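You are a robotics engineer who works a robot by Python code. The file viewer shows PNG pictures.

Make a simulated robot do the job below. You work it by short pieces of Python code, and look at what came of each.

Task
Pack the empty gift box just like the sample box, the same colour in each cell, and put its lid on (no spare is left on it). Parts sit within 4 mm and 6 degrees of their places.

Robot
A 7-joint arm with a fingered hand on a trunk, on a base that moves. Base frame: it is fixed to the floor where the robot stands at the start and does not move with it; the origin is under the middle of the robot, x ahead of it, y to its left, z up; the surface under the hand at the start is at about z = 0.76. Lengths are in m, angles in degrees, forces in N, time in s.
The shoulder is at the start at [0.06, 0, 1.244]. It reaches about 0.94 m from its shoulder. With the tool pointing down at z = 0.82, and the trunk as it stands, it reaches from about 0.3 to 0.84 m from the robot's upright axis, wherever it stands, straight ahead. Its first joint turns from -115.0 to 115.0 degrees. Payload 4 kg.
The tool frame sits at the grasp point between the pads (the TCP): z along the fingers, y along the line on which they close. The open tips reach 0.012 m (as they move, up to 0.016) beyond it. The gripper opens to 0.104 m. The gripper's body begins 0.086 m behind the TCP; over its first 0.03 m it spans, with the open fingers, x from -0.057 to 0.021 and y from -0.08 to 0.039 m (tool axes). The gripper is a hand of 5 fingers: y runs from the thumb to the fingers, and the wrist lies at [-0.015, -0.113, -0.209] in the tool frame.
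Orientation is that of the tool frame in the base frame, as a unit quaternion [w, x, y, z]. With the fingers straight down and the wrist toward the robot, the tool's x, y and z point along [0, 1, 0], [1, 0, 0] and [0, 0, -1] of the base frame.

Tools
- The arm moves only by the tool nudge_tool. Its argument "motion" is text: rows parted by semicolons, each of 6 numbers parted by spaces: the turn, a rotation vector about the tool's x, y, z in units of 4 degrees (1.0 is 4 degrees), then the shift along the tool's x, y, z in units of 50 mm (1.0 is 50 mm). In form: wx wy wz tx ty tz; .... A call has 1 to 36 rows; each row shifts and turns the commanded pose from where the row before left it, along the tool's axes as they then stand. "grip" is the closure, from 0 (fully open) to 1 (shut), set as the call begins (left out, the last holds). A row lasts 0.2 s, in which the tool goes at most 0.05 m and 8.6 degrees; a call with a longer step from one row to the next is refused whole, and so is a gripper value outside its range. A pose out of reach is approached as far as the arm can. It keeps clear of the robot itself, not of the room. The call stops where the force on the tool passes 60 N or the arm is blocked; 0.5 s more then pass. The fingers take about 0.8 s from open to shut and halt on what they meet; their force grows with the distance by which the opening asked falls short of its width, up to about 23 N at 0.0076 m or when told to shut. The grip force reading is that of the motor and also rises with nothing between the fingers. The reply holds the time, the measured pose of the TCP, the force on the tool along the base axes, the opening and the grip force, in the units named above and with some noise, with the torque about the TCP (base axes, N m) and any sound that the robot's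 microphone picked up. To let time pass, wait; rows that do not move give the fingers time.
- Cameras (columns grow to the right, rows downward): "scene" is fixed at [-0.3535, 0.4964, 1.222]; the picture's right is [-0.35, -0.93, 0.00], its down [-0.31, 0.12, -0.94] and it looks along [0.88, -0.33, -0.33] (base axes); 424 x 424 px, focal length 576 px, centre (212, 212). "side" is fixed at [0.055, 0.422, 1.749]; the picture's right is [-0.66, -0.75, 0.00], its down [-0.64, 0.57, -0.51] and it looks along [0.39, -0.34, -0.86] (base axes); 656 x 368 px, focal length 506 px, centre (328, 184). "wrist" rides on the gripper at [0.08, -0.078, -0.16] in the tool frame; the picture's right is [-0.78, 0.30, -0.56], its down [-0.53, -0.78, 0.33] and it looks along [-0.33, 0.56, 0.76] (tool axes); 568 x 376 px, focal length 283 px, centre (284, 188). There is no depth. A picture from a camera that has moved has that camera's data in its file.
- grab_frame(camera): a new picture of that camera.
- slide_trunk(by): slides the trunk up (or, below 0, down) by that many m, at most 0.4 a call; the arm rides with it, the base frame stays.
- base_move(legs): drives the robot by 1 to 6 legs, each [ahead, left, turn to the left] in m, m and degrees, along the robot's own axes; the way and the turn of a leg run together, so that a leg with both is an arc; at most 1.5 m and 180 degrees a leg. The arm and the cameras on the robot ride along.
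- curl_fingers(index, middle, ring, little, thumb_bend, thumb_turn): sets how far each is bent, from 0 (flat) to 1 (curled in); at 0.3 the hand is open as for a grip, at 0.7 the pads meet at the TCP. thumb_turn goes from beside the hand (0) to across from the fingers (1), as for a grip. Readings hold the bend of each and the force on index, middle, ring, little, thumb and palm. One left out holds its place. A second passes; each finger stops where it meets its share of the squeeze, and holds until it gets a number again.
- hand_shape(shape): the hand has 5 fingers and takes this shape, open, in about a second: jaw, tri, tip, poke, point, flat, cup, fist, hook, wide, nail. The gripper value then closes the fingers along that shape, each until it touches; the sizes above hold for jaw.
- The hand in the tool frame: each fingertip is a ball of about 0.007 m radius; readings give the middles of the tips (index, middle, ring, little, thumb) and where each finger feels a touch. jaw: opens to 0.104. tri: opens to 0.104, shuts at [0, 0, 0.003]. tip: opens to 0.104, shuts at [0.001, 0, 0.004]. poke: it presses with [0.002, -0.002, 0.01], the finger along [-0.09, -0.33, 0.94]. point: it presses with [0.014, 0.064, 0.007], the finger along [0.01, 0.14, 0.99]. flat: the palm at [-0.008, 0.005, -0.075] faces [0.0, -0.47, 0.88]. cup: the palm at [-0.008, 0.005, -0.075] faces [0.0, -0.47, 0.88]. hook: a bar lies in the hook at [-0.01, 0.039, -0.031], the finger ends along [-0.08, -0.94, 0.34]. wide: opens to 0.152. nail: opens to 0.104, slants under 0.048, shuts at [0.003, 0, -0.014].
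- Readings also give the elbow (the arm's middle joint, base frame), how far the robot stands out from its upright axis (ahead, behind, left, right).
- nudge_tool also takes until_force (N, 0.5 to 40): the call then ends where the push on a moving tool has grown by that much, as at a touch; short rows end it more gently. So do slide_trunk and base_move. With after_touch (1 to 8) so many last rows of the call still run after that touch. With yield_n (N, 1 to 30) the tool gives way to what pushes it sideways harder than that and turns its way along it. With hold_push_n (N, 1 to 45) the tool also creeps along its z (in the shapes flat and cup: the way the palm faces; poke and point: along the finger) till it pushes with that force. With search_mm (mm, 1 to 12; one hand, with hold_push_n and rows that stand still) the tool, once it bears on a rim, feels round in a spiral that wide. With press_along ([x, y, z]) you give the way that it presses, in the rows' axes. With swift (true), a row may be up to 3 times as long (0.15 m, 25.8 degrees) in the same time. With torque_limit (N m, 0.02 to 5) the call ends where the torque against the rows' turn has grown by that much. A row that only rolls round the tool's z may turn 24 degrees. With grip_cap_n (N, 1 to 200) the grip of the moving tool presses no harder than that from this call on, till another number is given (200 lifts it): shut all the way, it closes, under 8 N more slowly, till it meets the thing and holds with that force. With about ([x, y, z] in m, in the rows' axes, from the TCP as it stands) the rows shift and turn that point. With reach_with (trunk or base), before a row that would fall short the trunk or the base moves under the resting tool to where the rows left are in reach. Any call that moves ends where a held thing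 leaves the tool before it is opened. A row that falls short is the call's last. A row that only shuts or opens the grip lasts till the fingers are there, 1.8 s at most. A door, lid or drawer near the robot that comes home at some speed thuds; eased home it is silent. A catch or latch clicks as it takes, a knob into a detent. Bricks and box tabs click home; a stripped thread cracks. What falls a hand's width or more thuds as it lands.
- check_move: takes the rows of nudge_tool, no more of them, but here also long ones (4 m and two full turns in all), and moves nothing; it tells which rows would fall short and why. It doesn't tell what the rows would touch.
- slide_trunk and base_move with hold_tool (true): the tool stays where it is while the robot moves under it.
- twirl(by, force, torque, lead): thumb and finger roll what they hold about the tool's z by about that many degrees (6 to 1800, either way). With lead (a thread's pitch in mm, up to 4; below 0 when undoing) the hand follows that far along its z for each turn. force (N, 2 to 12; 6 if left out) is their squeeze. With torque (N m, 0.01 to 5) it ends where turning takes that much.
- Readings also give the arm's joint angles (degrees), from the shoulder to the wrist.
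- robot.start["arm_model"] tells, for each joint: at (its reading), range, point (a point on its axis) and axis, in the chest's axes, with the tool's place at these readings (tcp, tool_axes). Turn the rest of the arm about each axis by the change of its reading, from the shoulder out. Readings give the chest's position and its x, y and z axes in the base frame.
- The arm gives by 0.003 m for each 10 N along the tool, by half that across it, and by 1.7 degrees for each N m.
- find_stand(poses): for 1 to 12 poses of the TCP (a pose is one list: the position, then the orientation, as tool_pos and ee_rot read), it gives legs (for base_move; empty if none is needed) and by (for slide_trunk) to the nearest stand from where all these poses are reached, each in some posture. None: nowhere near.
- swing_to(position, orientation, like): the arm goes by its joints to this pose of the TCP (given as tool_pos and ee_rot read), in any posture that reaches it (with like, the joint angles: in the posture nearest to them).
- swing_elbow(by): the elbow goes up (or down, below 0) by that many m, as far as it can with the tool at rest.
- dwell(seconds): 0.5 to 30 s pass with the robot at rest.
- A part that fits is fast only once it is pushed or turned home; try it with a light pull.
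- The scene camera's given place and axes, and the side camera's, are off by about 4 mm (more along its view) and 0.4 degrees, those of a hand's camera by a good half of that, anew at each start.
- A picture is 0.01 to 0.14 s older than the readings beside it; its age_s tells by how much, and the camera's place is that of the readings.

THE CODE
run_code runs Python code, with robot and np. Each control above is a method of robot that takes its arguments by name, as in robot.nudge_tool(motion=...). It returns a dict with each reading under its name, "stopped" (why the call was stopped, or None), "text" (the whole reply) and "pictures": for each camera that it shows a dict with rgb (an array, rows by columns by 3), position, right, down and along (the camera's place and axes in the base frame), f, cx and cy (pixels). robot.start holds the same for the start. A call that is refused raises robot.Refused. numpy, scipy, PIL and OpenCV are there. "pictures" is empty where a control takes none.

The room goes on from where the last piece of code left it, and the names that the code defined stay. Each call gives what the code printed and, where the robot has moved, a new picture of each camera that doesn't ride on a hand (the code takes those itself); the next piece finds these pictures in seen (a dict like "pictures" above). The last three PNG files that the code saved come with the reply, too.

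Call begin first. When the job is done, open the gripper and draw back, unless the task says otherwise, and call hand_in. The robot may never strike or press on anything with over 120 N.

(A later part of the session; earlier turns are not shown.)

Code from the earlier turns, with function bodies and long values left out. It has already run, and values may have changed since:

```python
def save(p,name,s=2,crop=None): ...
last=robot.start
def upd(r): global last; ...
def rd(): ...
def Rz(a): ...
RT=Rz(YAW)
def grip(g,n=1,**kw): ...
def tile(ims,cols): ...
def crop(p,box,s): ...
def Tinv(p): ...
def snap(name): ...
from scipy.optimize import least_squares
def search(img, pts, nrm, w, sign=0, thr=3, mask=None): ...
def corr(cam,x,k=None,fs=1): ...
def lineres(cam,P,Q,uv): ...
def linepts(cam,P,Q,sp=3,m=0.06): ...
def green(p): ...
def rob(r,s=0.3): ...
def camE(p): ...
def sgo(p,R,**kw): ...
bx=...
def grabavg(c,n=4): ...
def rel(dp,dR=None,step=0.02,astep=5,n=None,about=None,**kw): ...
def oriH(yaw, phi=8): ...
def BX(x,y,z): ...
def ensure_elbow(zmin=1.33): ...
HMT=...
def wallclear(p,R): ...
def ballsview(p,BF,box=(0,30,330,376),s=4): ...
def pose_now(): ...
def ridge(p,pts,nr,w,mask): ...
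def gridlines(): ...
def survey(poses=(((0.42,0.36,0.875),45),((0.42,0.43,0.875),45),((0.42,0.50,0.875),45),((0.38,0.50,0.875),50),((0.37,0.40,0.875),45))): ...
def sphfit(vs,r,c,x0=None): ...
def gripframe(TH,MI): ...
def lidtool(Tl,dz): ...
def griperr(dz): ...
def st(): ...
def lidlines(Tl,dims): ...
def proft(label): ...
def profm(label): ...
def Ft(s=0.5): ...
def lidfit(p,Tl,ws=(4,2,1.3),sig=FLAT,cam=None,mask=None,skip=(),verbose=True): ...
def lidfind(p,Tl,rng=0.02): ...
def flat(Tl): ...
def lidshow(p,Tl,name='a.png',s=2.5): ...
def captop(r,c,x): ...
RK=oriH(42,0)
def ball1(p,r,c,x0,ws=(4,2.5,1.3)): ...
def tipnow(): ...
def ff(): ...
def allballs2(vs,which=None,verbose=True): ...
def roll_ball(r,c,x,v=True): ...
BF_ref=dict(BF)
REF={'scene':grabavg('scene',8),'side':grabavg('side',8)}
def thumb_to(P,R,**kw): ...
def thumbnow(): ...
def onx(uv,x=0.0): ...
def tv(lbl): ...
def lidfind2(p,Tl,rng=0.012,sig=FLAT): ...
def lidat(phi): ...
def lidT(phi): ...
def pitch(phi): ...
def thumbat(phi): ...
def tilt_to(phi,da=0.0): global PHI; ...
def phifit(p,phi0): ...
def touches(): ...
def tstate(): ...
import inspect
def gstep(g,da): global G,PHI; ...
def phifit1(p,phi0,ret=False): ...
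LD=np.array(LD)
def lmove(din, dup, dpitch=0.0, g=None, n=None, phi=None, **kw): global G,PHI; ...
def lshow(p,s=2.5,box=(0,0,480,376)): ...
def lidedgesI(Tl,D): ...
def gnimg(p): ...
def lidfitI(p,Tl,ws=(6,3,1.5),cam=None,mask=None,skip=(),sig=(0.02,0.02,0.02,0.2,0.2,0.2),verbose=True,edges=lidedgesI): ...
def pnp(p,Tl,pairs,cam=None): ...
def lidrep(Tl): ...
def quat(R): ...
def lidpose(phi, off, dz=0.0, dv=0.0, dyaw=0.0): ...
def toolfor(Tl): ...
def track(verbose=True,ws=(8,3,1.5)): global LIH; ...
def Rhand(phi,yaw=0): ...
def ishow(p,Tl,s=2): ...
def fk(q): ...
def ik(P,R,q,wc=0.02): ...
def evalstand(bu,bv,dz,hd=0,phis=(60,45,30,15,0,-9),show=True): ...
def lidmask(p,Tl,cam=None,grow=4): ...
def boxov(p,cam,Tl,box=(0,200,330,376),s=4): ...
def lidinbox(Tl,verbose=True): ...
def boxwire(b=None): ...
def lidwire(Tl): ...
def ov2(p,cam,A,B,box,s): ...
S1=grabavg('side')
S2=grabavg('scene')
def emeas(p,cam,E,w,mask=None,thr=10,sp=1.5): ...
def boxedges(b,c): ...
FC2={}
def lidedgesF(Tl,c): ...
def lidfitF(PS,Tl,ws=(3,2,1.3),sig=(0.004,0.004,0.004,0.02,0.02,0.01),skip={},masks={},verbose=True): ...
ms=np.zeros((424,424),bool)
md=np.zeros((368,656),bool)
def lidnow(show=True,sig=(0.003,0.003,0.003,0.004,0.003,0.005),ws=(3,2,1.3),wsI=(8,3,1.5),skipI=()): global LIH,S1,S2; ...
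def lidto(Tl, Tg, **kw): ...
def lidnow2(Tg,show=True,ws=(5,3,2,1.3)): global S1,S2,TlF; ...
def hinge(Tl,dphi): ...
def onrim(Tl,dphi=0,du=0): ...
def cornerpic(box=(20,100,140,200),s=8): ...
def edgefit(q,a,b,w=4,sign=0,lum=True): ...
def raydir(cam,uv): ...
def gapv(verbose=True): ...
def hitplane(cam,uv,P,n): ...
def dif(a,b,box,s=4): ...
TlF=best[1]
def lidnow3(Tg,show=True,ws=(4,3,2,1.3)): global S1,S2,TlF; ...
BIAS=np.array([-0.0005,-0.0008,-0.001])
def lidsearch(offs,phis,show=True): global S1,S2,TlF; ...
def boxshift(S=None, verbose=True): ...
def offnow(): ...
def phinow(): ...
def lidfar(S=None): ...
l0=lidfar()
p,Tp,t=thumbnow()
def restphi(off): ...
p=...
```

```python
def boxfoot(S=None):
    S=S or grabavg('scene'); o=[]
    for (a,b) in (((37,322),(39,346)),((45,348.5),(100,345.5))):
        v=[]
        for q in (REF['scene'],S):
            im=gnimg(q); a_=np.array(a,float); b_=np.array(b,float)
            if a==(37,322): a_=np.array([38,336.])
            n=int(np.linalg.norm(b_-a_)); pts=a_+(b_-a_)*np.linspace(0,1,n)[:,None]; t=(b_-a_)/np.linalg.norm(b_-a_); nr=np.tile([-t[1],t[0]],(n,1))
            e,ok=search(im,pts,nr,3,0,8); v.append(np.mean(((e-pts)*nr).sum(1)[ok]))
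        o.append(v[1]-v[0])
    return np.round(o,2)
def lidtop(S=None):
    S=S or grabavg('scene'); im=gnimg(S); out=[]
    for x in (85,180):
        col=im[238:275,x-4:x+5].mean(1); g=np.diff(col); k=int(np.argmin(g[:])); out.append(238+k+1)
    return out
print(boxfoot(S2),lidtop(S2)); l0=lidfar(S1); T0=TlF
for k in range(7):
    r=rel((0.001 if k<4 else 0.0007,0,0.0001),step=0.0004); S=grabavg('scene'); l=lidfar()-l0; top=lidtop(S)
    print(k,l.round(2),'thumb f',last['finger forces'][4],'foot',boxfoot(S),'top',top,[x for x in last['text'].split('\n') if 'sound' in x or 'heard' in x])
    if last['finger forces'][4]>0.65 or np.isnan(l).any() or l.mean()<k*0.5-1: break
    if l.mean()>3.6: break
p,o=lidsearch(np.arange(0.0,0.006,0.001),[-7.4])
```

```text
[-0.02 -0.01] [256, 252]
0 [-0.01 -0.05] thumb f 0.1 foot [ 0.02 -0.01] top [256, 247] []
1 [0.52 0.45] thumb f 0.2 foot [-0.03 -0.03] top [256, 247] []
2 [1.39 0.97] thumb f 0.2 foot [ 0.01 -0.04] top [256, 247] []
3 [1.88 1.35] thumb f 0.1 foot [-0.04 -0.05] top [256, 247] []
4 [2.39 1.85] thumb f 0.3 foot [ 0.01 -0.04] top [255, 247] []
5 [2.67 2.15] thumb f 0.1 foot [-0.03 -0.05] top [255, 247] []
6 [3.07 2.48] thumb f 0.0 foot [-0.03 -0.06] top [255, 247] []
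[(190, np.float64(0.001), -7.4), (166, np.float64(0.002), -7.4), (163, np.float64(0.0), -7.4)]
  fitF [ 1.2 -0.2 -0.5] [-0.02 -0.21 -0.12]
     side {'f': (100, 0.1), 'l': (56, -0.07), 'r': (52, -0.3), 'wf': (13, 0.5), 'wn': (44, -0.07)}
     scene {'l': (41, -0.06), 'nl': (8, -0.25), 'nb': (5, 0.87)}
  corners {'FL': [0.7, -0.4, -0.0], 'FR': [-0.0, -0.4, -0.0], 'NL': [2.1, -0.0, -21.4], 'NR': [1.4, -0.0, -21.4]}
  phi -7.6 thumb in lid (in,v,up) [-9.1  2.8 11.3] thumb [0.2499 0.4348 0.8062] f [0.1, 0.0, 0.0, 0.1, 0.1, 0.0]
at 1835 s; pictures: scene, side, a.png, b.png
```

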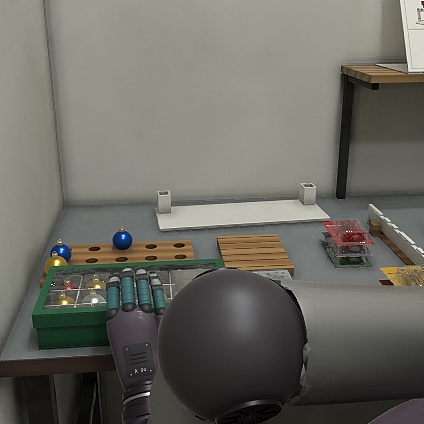

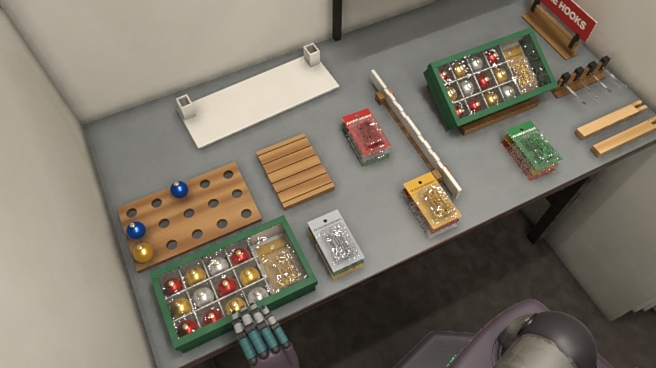

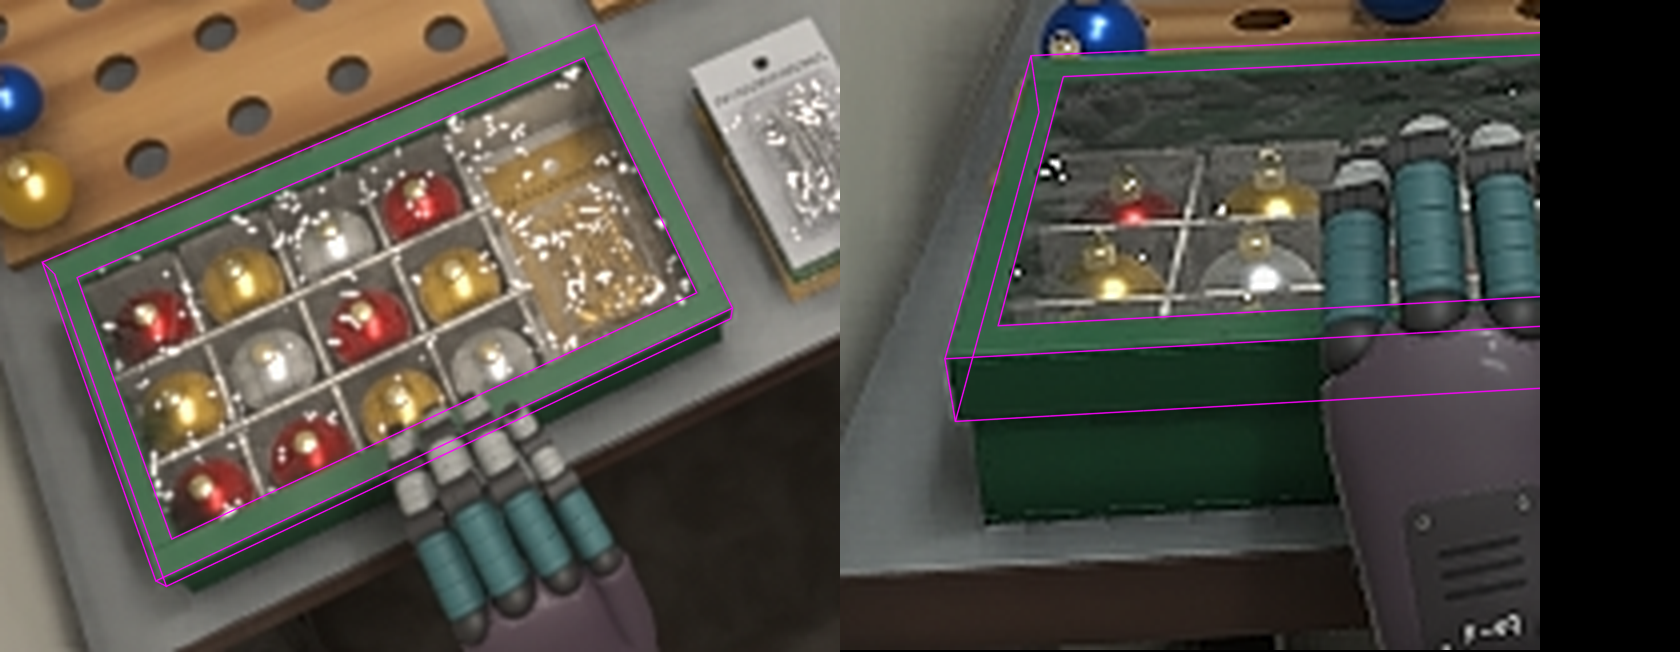

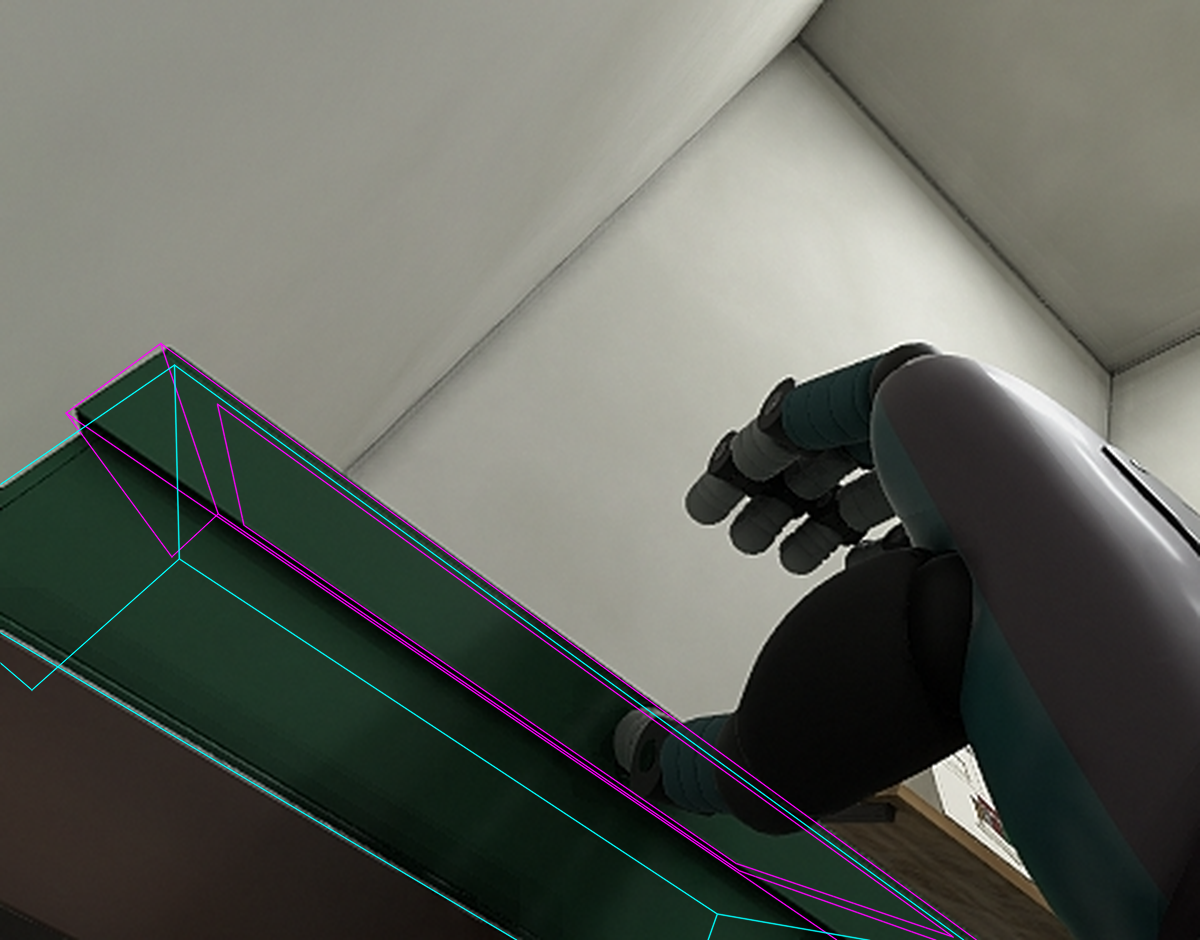

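```python
print(last['text'])
r=rel((-0.02,0,0),step=0.003); print(r['text'])
S1=grabavg('side'); S2=grabavg('scene')
seat=lambda: (np.array([bx[0],bx[1],bx[5]+0.002]),Rz(bx[2]))
TlF=lidfitF({'side':S1,'scene':S2},seat(),ws=(3,2,1.3),sig=(0.003,0.003,0.003,0.01,0.02,0.01),masks={'scene':ms,'side':md}); lidinbox(TlF); print(boxfoot(S2))
tile([ov2(S1,FC2['side'],lidwire(TlF),[],(135,205,345,368),4),ov2(S2,FC2['scene'],lidwire(TlF),[],(10,245,150,375),5)],2).save('a.png')
tile([crop(REF['side'],(135,205,345,368),4),crop(S1,(135,205,345,368),4)],2).save('b.png')
```

```text
time: 1835.2
tool_pos: [0.3557, 0.3592, 0.8412]
ee_rot: [0.593, 0.514, 0.47, 0.404]
wrist_force: [0.3, 0.9, 0.9]
mean force: [0.54, -0.06, 0.11]
torque: [0.02, -0.02, 0.03]
gripper_width: 0.0531
gripper_force: 0.0
shape: jaw
bend: [0.49, 0.49, 0.49, 0.5, 0.49, 1.0]
finger forces: [0.1, 0.0, 0.0, 0.1, 0.1, 0.0]
fingertips: [[0.0063, 0.0338, 0.0038], [-0.011, 0.0343, 0.0046], [-0.0279, 0.0347, 0.0005], [-0.0414, 0.0359, -0.0118], [-0.0014, -0.0354, 0.0032]]
joint angles: [-91.8, 77.0, -34.6, 100.6, 89.6, -94.7, -15.3]
elbow: [-0.0495, 0.3675, 1.0162]
trunk travel left (down, up): [-0.519, 0.471]
robot x, y, heading: [-0.0976, 0.0275, 0.2]
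stands out: [0.468, 0.276, 0.403, 0.276]
chest position: [-0.0968, 0.0287, 0.9363]
chest axes: [[1.0, -0.0001, -0.0005], [0.0001, 1.0, -0.0024], [0.0005, 0.0024, 1.0]]
time: 1837.1
tool_pos: [0.3345, 0.365, 0.8411]
ee_rot: [0.593, 0.514, 0.47, 0.404]
wrist_force: [0.5, -0.4, 0.2]
torque: [-0.01, 0.03, -0.02]
gripper_width: 0.0531
gripper_force: 0.0
shape: jaw
bend: [0.49, 0.49, 0.49, 0.5, 0.49, 1.0]
finger forces: [0.1, 0.0, 0.0, 0.0, 0.0, 0.0]
fingertips: [[0.0063, 0.0338, 0.0038], [-0.011, 0.0343, 0.0046], [-0.0279, 0.0347, 0.0005], [-0.0414, 0.0359, -0.0118], [-0.0014, -0.0354, 0.0032]]
joint angles: [-93.8, 76.3, -33.1, 101.3, 91.1, -96.3, -16.3]
elbow: [-0.0589, 0.3656, 1.0205]
joints allow a turn about the tool's z of: [200.0, -80.0]
trunk travel left (down, up): [-0.519, 0.471]
robot x, y, heading: [-0.0976, 0.0275, 0.2]
stands out: [0.448, 0.276, 0.401, 0.276]
chest position: [-0.0969, 0.0288, 0.9363]
chest axes: [[1.0, -0.0001, -0.0004], [0.0001, 1.0, -0.0024], [0.0004, 0.0024, 1.0]]
  fitF [ 0.4 -0.4 -1. ] [ 0.37 -0.35 -0.01]
     side {'f': (98, -0.14), 'l': (53, -0.2), 'r': (49, -0.3), 'wf': (90, 0.02), 'wn': (33, 0.57)}
     scene {'f': (30, 0.29), 'l': (35, 0.03), 'nl': (9, -0.34), 'nb': (11, 0.19)}
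  corners {'FL': [0.5, -0.3, -19.6], 'FR': [0.5, -0.3, -21.4], 'NL': [0.5, -0.2, -20.5], 'NR': [0.5, -0.2, -22.4]}
[-0.01 -0.09]
at 1837 s; pictures: scene, side, a.png, b.png
```

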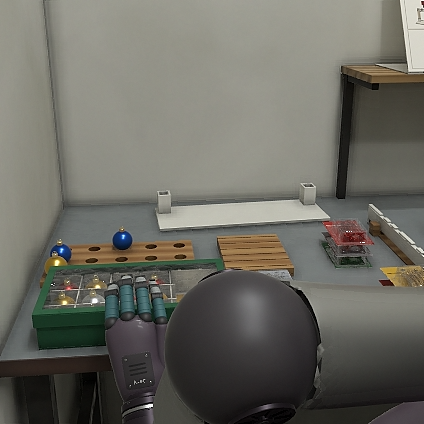

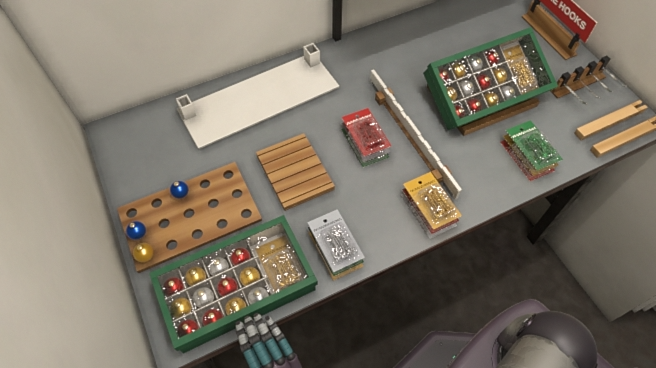

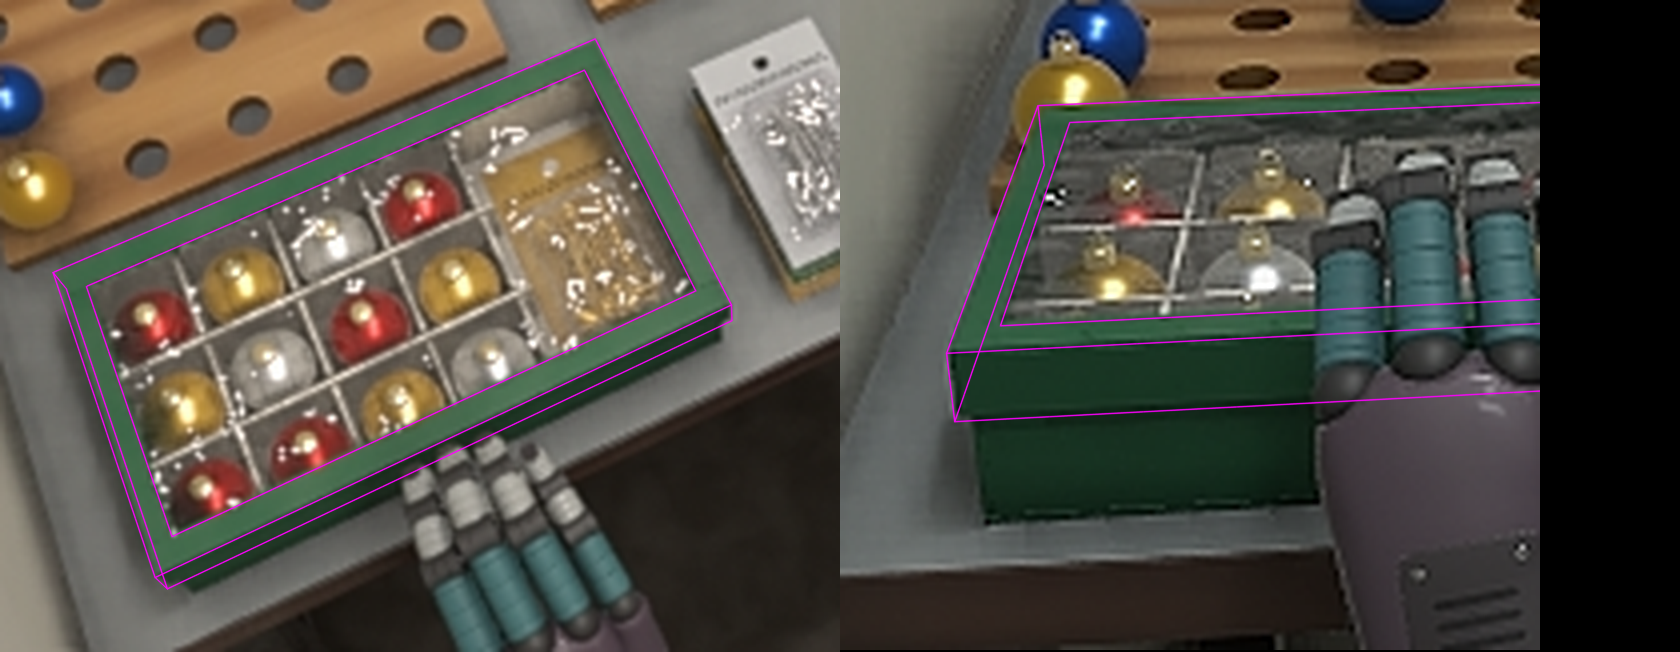

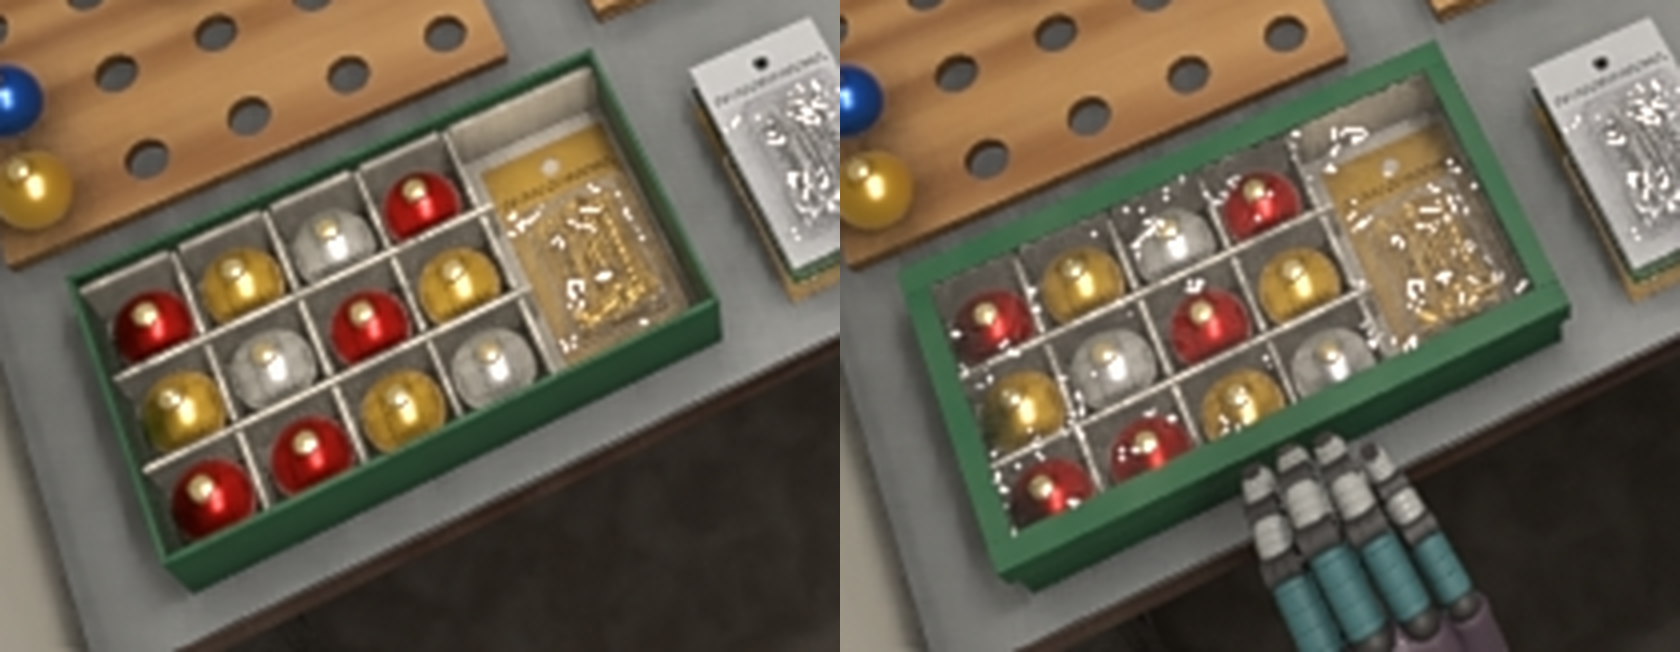

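```python
r=rel((-0.02,0,0),step=0.01)
r=rel((0,0,0.11),step=0.02)
r=sgo((0.27,0.43,1.0),oriH(0,55),step=0.02,astep=3); print(last['joint angles'],Tinv(last['elbow']).round(3))
r=sgo((0.33,0.41,1.0),oriH(0,25),step=0.02,astep=3); print(last['joint angles'],Tinv(last['elbow']).round(3))
r=upd(robot.slide_trunk(by=0.3,hold_tool=True)); print(r['stopped'],last['joint angles'],Tinv(last['elbow']).round(3),last['chest position'])
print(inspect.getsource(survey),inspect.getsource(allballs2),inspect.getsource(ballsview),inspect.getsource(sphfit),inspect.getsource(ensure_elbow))
```

```text
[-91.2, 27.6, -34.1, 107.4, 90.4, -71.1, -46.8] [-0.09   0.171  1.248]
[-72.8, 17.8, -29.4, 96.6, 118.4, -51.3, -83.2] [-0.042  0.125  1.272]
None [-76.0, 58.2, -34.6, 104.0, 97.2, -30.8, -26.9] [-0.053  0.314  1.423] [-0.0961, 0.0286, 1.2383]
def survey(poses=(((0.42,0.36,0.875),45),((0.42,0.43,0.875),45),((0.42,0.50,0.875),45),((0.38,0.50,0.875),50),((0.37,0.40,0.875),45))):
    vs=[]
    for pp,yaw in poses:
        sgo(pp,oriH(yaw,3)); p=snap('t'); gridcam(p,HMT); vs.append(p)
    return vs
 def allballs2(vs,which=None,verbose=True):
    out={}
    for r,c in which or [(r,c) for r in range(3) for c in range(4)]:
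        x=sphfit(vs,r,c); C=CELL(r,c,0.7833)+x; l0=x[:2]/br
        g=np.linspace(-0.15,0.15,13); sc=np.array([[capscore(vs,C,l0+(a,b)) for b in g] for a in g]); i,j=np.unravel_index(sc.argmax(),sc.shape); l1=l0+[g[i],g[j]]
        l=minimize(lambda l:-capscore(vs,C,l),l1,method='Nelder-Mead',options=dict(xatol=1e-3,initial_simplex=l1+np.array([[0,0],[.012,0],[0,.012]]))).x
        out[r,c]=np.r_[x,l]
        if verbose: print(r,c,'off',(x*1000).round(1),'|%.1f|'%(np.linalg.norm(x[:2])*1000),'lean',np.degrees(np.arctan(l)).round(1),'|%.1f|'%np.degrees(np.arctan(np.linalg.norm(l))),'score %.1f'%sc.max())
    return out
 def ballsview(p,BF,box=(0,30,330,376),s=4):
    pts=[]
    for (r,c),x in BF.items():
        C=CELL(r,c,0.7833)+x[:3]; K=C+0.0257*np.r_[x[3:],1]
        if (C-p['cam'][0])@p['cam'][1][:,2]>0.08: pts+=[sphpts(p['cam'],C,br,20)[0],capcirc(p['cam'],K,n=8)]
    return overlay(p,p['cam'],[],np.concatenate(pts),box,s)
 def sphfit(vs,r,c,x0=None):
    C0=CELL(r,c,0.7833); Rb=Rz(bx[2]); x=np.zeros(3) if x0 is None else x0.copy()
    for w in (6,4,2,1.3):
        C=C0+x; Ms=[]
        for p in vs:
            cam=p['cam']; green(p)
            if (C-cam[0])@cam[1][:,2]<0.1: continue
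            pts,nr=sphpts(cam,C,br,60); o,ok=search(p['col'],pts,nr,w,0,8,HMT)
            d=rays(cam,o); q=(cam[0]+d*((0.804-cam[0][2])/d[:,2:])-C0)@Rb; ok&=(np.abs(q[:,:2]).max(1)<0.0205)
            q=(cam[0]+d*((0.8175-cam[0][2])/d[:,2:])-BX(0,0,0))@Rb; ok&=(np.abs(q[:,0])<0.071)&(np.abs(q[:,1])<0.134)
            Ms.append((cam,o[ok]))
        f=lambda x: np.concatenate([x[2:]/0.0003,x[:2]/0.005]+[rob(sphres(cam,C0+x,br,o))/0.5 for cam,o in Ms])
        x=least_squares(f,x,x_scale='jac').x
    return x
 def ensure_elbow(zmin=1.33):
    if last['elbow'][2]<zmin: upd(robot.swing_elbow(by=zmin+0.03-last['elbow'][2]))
at 1851 s; pictures: scene, side
```

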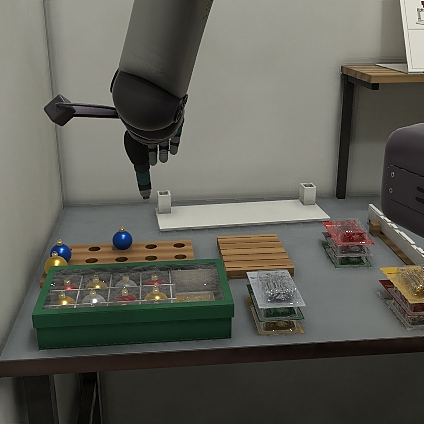

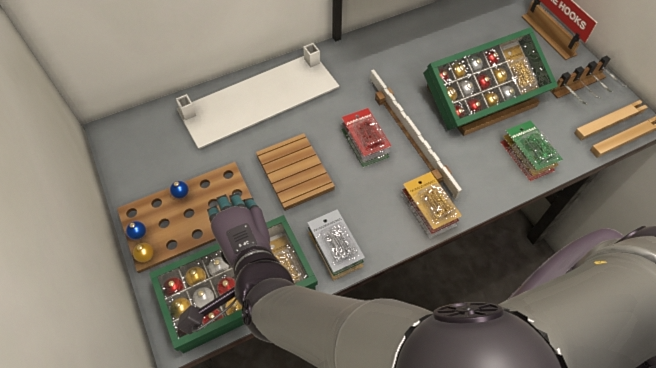

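```python
x,y,hd=last['robot x, y, heading']
r=upd(robot.base_move(legs=[[-x,-y,0]])); print(r['stopped'],last['robot x, y, heading'])
r=sgo((0.36,0.38,0.95),oriH(30,3),step=0.02,astep=4)
r=upd(robot.hand_shape(shape='point')); print(last['fingertips'],last['joint angles'],Tinv(last['elbow']).round(3))
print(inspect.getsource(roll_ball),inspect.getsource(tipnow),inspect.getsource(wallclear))
```

```text
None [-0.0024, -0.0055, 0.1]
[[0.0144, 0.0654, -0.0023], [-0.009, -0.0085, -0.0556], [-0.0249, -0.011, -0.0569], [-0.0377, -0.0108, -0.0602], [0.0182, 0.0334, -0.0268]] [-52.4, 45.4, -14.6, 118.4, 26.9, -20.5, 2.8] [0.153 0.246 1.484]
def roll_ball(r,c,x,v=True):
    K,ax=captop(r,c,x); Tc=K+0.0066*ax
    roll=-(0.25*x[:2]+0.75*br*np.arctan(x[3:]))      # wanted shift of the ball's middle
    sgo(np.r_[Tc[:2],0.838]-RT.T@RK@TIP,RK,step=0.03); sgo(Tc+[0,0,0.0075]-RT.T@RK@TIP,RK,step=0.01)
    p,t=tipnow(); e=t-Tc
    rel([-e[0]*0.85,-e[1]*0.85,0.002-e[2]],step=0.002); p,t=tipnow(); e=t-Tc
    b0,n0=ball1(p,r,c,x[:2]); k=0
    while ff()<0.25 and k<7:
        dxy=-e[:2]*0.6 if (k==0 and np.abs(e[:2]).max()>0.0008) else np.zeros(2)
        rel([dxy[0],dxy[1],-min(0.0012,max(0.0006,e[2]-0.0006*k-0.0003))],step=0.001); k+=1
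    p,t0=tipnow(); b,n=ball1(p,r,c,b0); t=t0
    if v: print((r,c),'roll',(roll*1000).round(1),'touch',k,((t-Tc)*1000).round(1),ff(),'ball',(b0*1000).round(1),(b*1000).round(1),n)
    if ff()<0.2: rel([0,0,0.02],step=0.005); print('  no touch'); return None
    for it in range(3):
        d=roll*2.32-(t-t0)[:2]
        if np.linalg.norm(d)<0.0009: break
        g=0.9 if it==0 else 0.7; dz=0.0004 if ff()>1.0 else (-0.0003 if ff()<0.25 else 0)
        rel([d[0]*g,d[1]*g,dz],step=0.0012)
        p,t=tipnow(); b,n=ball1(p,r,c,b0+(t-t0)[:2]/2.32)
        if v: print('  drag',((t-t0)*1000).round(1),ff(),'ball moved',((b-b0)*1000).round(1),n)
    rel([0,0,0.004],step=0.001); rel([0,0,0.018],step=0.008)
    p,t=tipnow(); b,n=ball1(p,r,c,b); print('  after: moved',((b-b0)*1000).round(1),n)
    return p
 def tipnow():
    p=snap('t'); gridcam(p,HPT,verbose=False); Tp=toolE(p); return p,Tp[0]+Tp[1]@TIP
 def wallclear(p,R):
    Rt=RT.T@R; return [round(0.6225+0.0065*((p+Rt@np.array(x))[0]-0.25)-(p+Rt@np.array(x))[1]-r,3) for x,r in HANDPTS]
at 1857 s; pictures: scene, side
```

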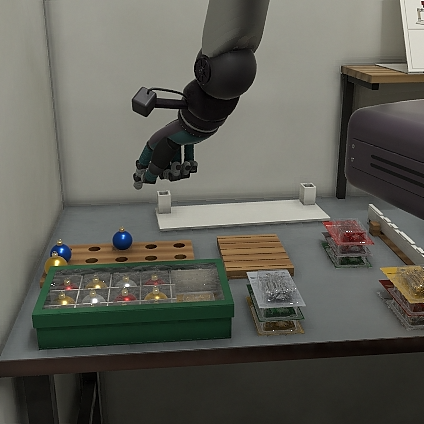

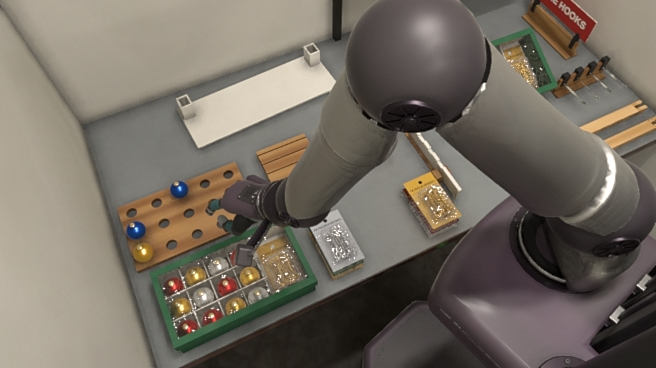

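```python
TIP=np.array(last['fingertips'][0]); print((RT.T@RK).round(2))
def presslid(x,y):
    P=BX(x,y,0.8195+0.007); tp=lambda dz:P+[0,0,dz]-RT.T@RK@TIP
    print('wall',min(wallclear(tp(0),RK)))
    sgo(tp(0.035),RK,step=0.03); sgo(tp(0.004),RK,step=0.008); zs=[]
    for k in range(12):
        rel((0,0,-0.001 if (not zs or zs[-1][1]<0.3) else -0.0007),step=0.0005); p,Tp=pose_now(); t=Tp[0]+Tp[1]@np.array(last['fingertips'][0]); f=last['finger forces'][0]
        zs.append((round(float(t[2]),4),f))
        snd=[l for l in last['text'].split('\n') if 'sound' in l or 'click' in l]
        if snd: print(snd)
        if f>4: break
    print((x,y),zs,(t-P).round(4)); rel((0,0,0.004),step=0.001); rel((0,0,0.03),step=0.015); return p
p=presslid(0,-0.136); print(boxfoot())
save(p,'a.png')
```

```text
[[-0.67  0.74  0.  ]
 [ 0.74  0.67  0.  ]
 [ 0.    0.   -1.  ]]
wall 0.34
(0, -0.136) [(0.8249, 1.7), (0.8253, 2.5), (0.8247, 2.6), (0.8247, 4.9)] [-0.0031 -0.001  -0.0018]
[ 0.   -0.07]
at 1868 s; pictures: scene, side, a.png
```

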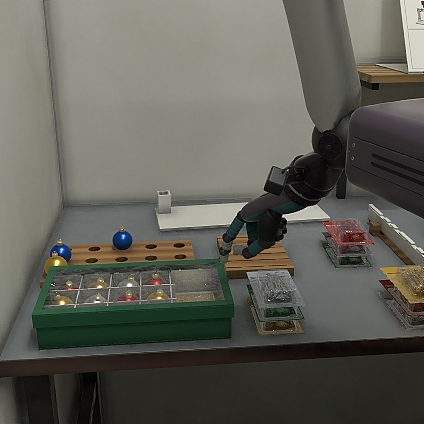

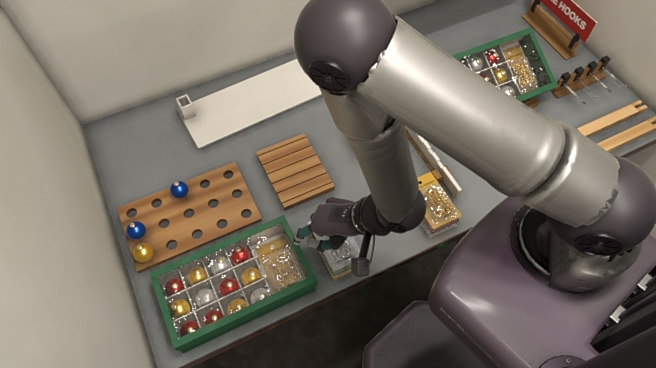

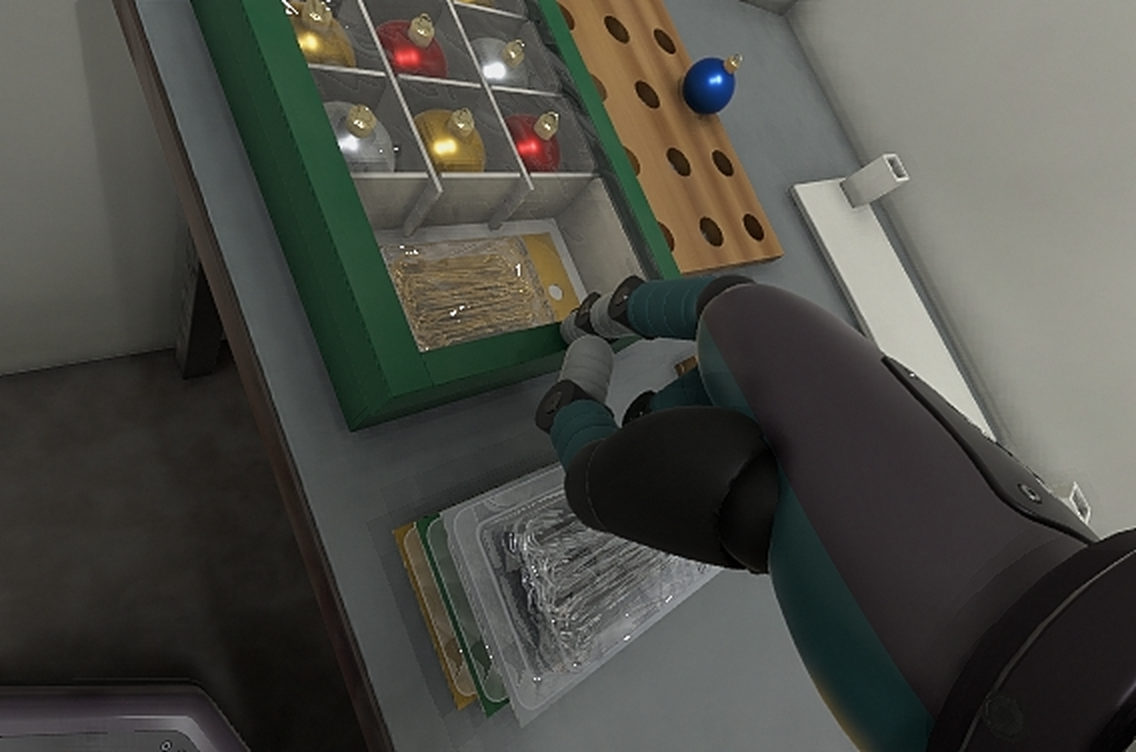

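```python
def presslid(x,y):
    P=BX(x,y,0.8195+0.007); tp=lambda dz:P+[0,0,dz]-RT.T@RK@TIP
    wc=min(wallclear(tp(0),RK)); print('wall',wc); assert wc>0.015
    sgo(tp(0.035),RK,step=0.03); sgo(tp(0.009),RK,step=0.006); zs=[]
    p,Tp=pose_now(); t=Tp[0]+Tp[1]@np.array(last['fingertips'][0]); e=t-P
    rel((-e[0],-e[1],0.003-e[2]),step=0.002)
    for k in range(12):
        rel((0,0,-0.001 if (not zs or zs[-1][1]<0.3) else -0.0007),step=0.0005); p,Tp=pose_now(); t=Tp[0]+Tp[1]@np.array(last['fingertips'][0]); f=last['finger forces'][0]
        zs.append((round(float(t[2]),4),f))
        snd=[l for l in last['text'].split('\n') if 'sound' in l or 'click' in l]
        if snd: print(snd)
        if f>4: break
    print((x,y),zs,(t-P).round(4)); rel((0,0,0.004),step=0.001); rel((0,0,0.03),step=0.015); return p
ps=[]
for xy in ((0.073,0),(0,0.136),(-0.073,0)):
    ps.append(presslid(*xy)); print(boxfoot())
tile([crop(q,(0,0,480,376),1.3) for q in ps],3).save('a.png')
```

```text
wall 0.204
(0.073, 0) [(0.8294, 0.1), (0.8288, 0.0), (0.8274, 0.1), (0.8265, 0.7), (0.826, 1.6), (0.825, 3.0), (0.8249, 3.1), (0.8248, 4.1)] [ 0.0006  0.0003 -0.0017]
[ 0.13 -0.05]
wall 0.068
(0, 0.136) [(0.8272, 0.0), (0.8264, 0.0), (0.8258, 0.2), (0.8257, 0.9), (0.8252, 1.1), (0.8246, 2.3), (0.8249, 3.7), (0.8238, 5.3)] [ 0.0013  0.0008 -0.0027]
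[0.13 0.01]
wall 0.205
(-0.073, 0) [(0.8298, 0.0), (0.8288, 0.0), (0.8272, 0.1), (0.8262, 0.3), (0.8262, 0.6), (0.8262, 1.2), (0.8258, 2.5), (0.8252, 3.0), (0.8252, 3.6), (0.825, 4.6)] [ 0.0009 -0.0008 -0.0015]
[ 0.29 -0.15]
at 1919 s; pictures: scene, side, a.png
```

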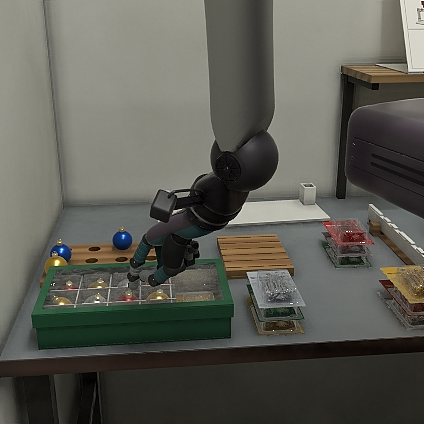

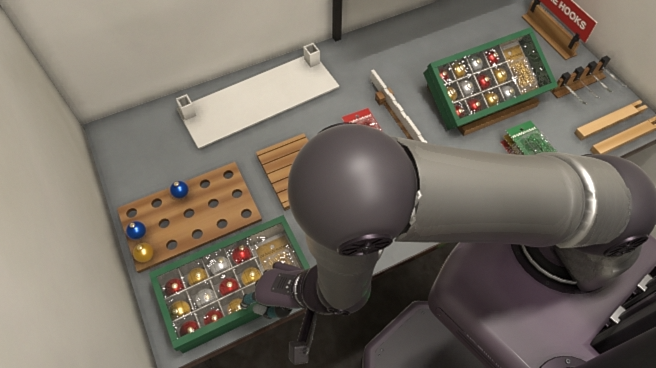

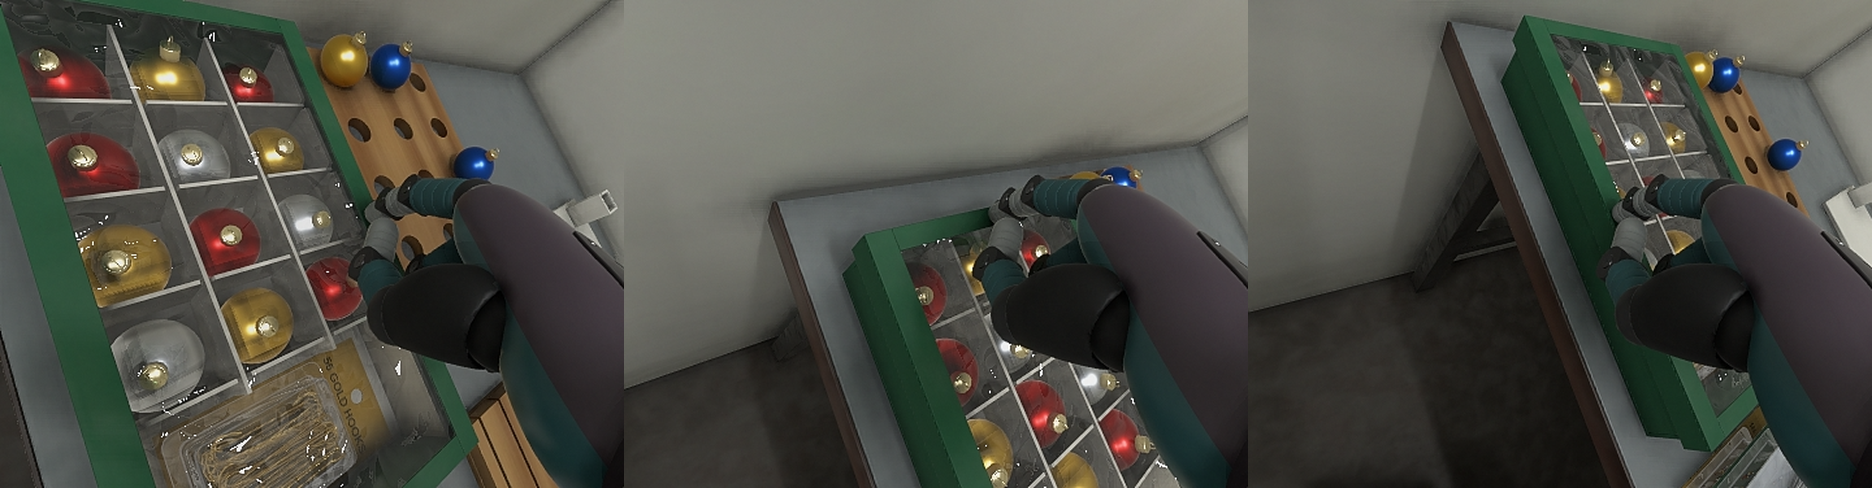

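```python
rel((0,0,0.05),step=0.02)
upd(robot.hand_shape(shape='tip')); grip(0.87,2)
def gridcam2(p,mask,ws=(4,2.5),sig=(0.0015,0.0025)):
    c0=camE(p); d=np.zeros(6); G=gridlines(); green(p)
    for w in ws:
        cam=corr(c0,d); M=[]
        for P,Q in G:
            pts,nr=linepts(cam,P,Q,4)
            if len(pts)==0: continue
            o,ok=ridge(p,pts,nr,w,mask)
            if ok.sum()>3: M.append((P,Q,o[ok]))
        f=lambda x: np.concatenate([rob(lineres(corr(c0,x),P,Q,uv))/1.5 for P,Q,uv in M]+[x[:3]/sig[0],x[3:]/sig[1]])
        s=least_squares(f,d,x_scale='jac'); d=s.x
    p['cam']=corr(c0,d); print('  grid',(c0[1]@d[:3]*1000).round(2),'res %.2f'%(1.5*np.median(np.abs(s.fun))),len(s.fun))
vs=[]
for pp,yaw in (((0.42,0.36,0.885),45),((0.42,0.43,0.885),45),((0.42,0.50,0.885),45),((0.38,0.50,0.885),50),((0.37,0.40,0.885),45)):
    sgo(pp,oriH(yaw,3),step=0.03); p=snap('t'); gridcam2(p,HMT); vs.append(p)
BF=allballs2(vs)
print({k:((BF[k][:2]-BF_ref[k][:2])*1000).round(1).tolist() for k in BF})
ballsview(vs[1],BF,s=3).save('a.png'); save(vs[0],'b.png')
```

```text
grid [-0.45 -0.15  0.21] res 0.33 262
  grid [-0.65  0.15 -0.88] res 0.33 262
  grid [ 1.1  -0.18 -0.89] res 0.30 157
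  grid [ 0.23  0.1  -1.17] res 0.24 170
  grid [-1.09 -0.44 -0.66] res 0.32 231
0 0 off [-3.4 -2.7  0. ] |4.4| lean [-13.6  -9.6] |16.5| score 8.1
0 1 off [-2.3 -2.6  0.1] |3.4| lean [-13.3 -12.8] |18.1| score 7.4
0 2 off [ 0.5 -2.9  0.2] |2.9| lean [ -0.6 -15.4] |15.4| score 6.5
0 3 off [ 2.4 -3.1 -0.1] |3.9| lean [ 10.8 -13.1] |16.8| score 6.1
1 0 off [-1.6  0.3 -0. ] |1.6| lean [-21.3 -11.5] |23.8| score 4.9
1 1 off [-3.  -2.5  0.4] |3.9| lean [-17.1 -14.6] |22.0| score 6.6
1 2 off [-3.1 -2.8 -0.4] |4.2| lean [-8.4 -9.8] |12.8| score 7.5
1 3 off [-2.3 -2.7 -0. ] |3.6| lean [ -9.4 -10.5] |14.0| score 7.2
2 0 off [-2.1 -2.5 -0. ] |3.2| lean [-14.   -9.4] |16.6| score 6.6
2 1 off [-2.  -2.5 -0.2] |3.2| lean [-10.1 -10.7] |14.6| score 6.1
2 2 off [-2.1 -2.6 -0.3] |3.4| lean [-13.1 -11.1] |16.9| score 6.2
2 3 off [-2.4 -2.6 -0.1] |3.5| lean [ -9.9 -12.8] |16.0| score 5.6
{(0, 0): [-3.1, -2.0], (0, 1): [-3.7, -3.6], (0, 2): [0.4, -3.8], (0, 3): [2.9, -3.9], (1, 0): [-2.4, 1.0], (1, 1): [-4.7, -3.9], (1, 2): [-2.7, -2.4], (1, 3): [-2.5, -2.8], (2, 0): [-4.0, -2.9], (2, 1): [-2.3, -1.7], (2, 2): [-3.8, -2.9], (2, 3): [-4.0, -3.4]}
at 1932 s; pictures: scene, side, a.png, b.png
```

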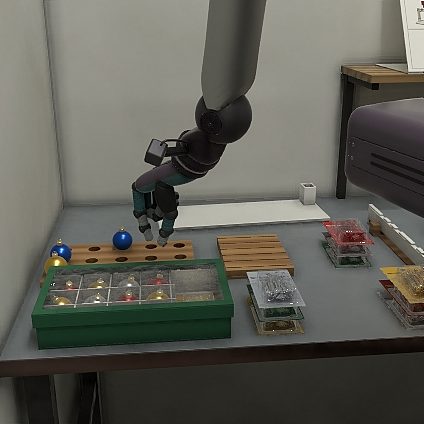

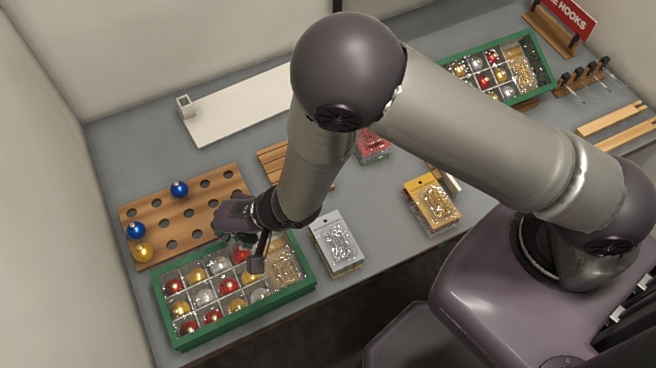

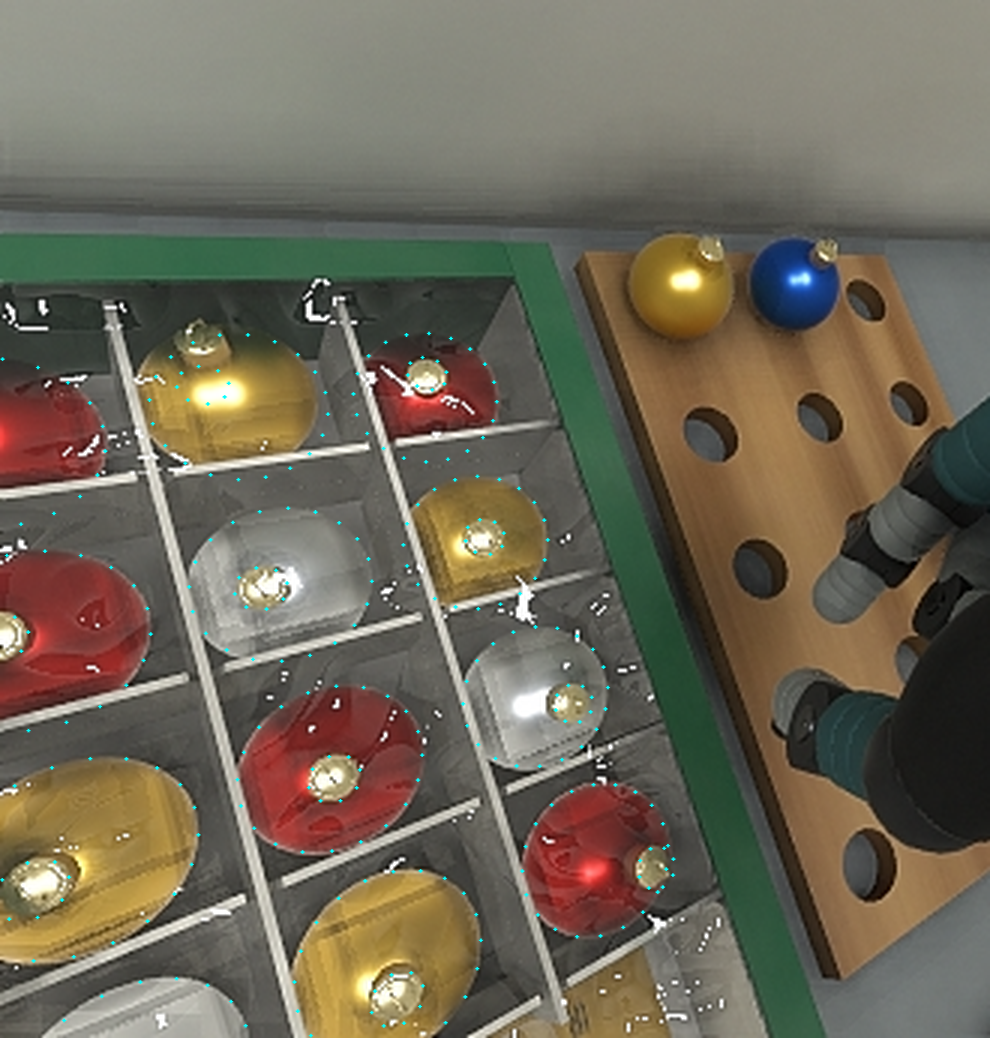

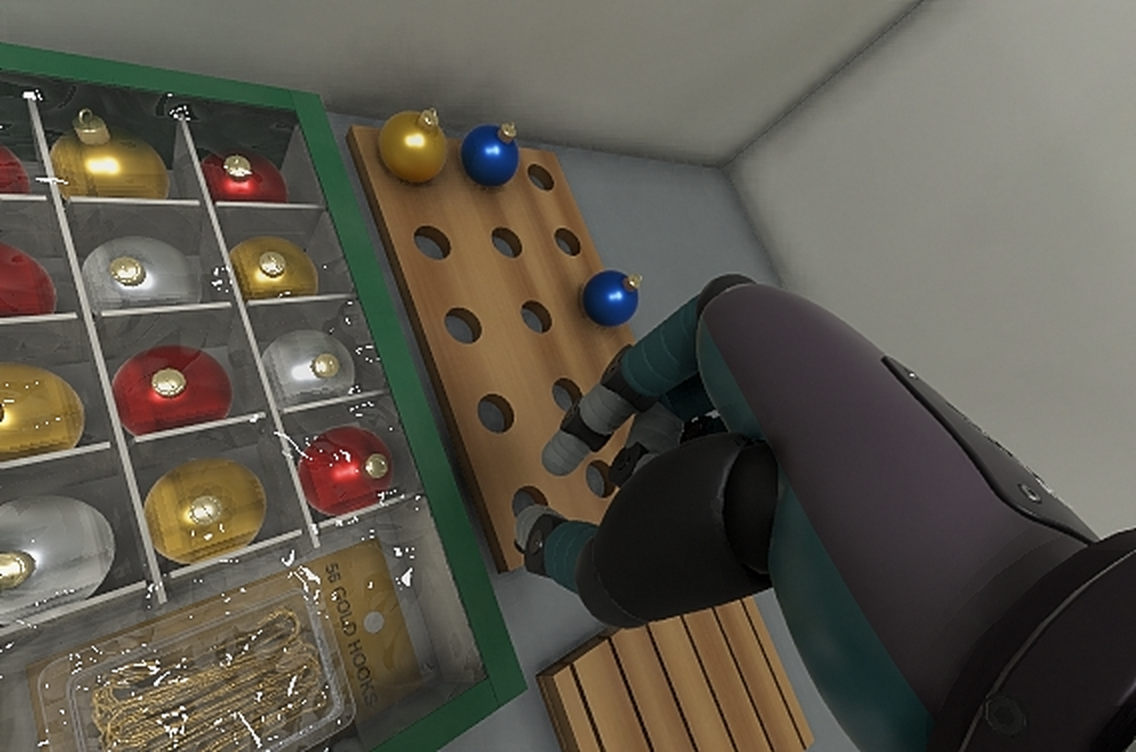

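```python
Sdrop={'side':S1,'scene':S2}
sgo((0.45,0.30,0.98),oriH(20,3),step=0.03)
N1=grabavg('side'); N2=grabavg('scene')
tile([crop(q,(45,265,185,320),7) for q in (REF['scene'],S2,N2)],1).save('a.png')
tile([crop(q,(155,235,285,345),5) for q in (REF['side'],S1,N1)],3).save('b.png')
```

```text
at 1934 s; pictures: scene, side, a.png, b.png
```

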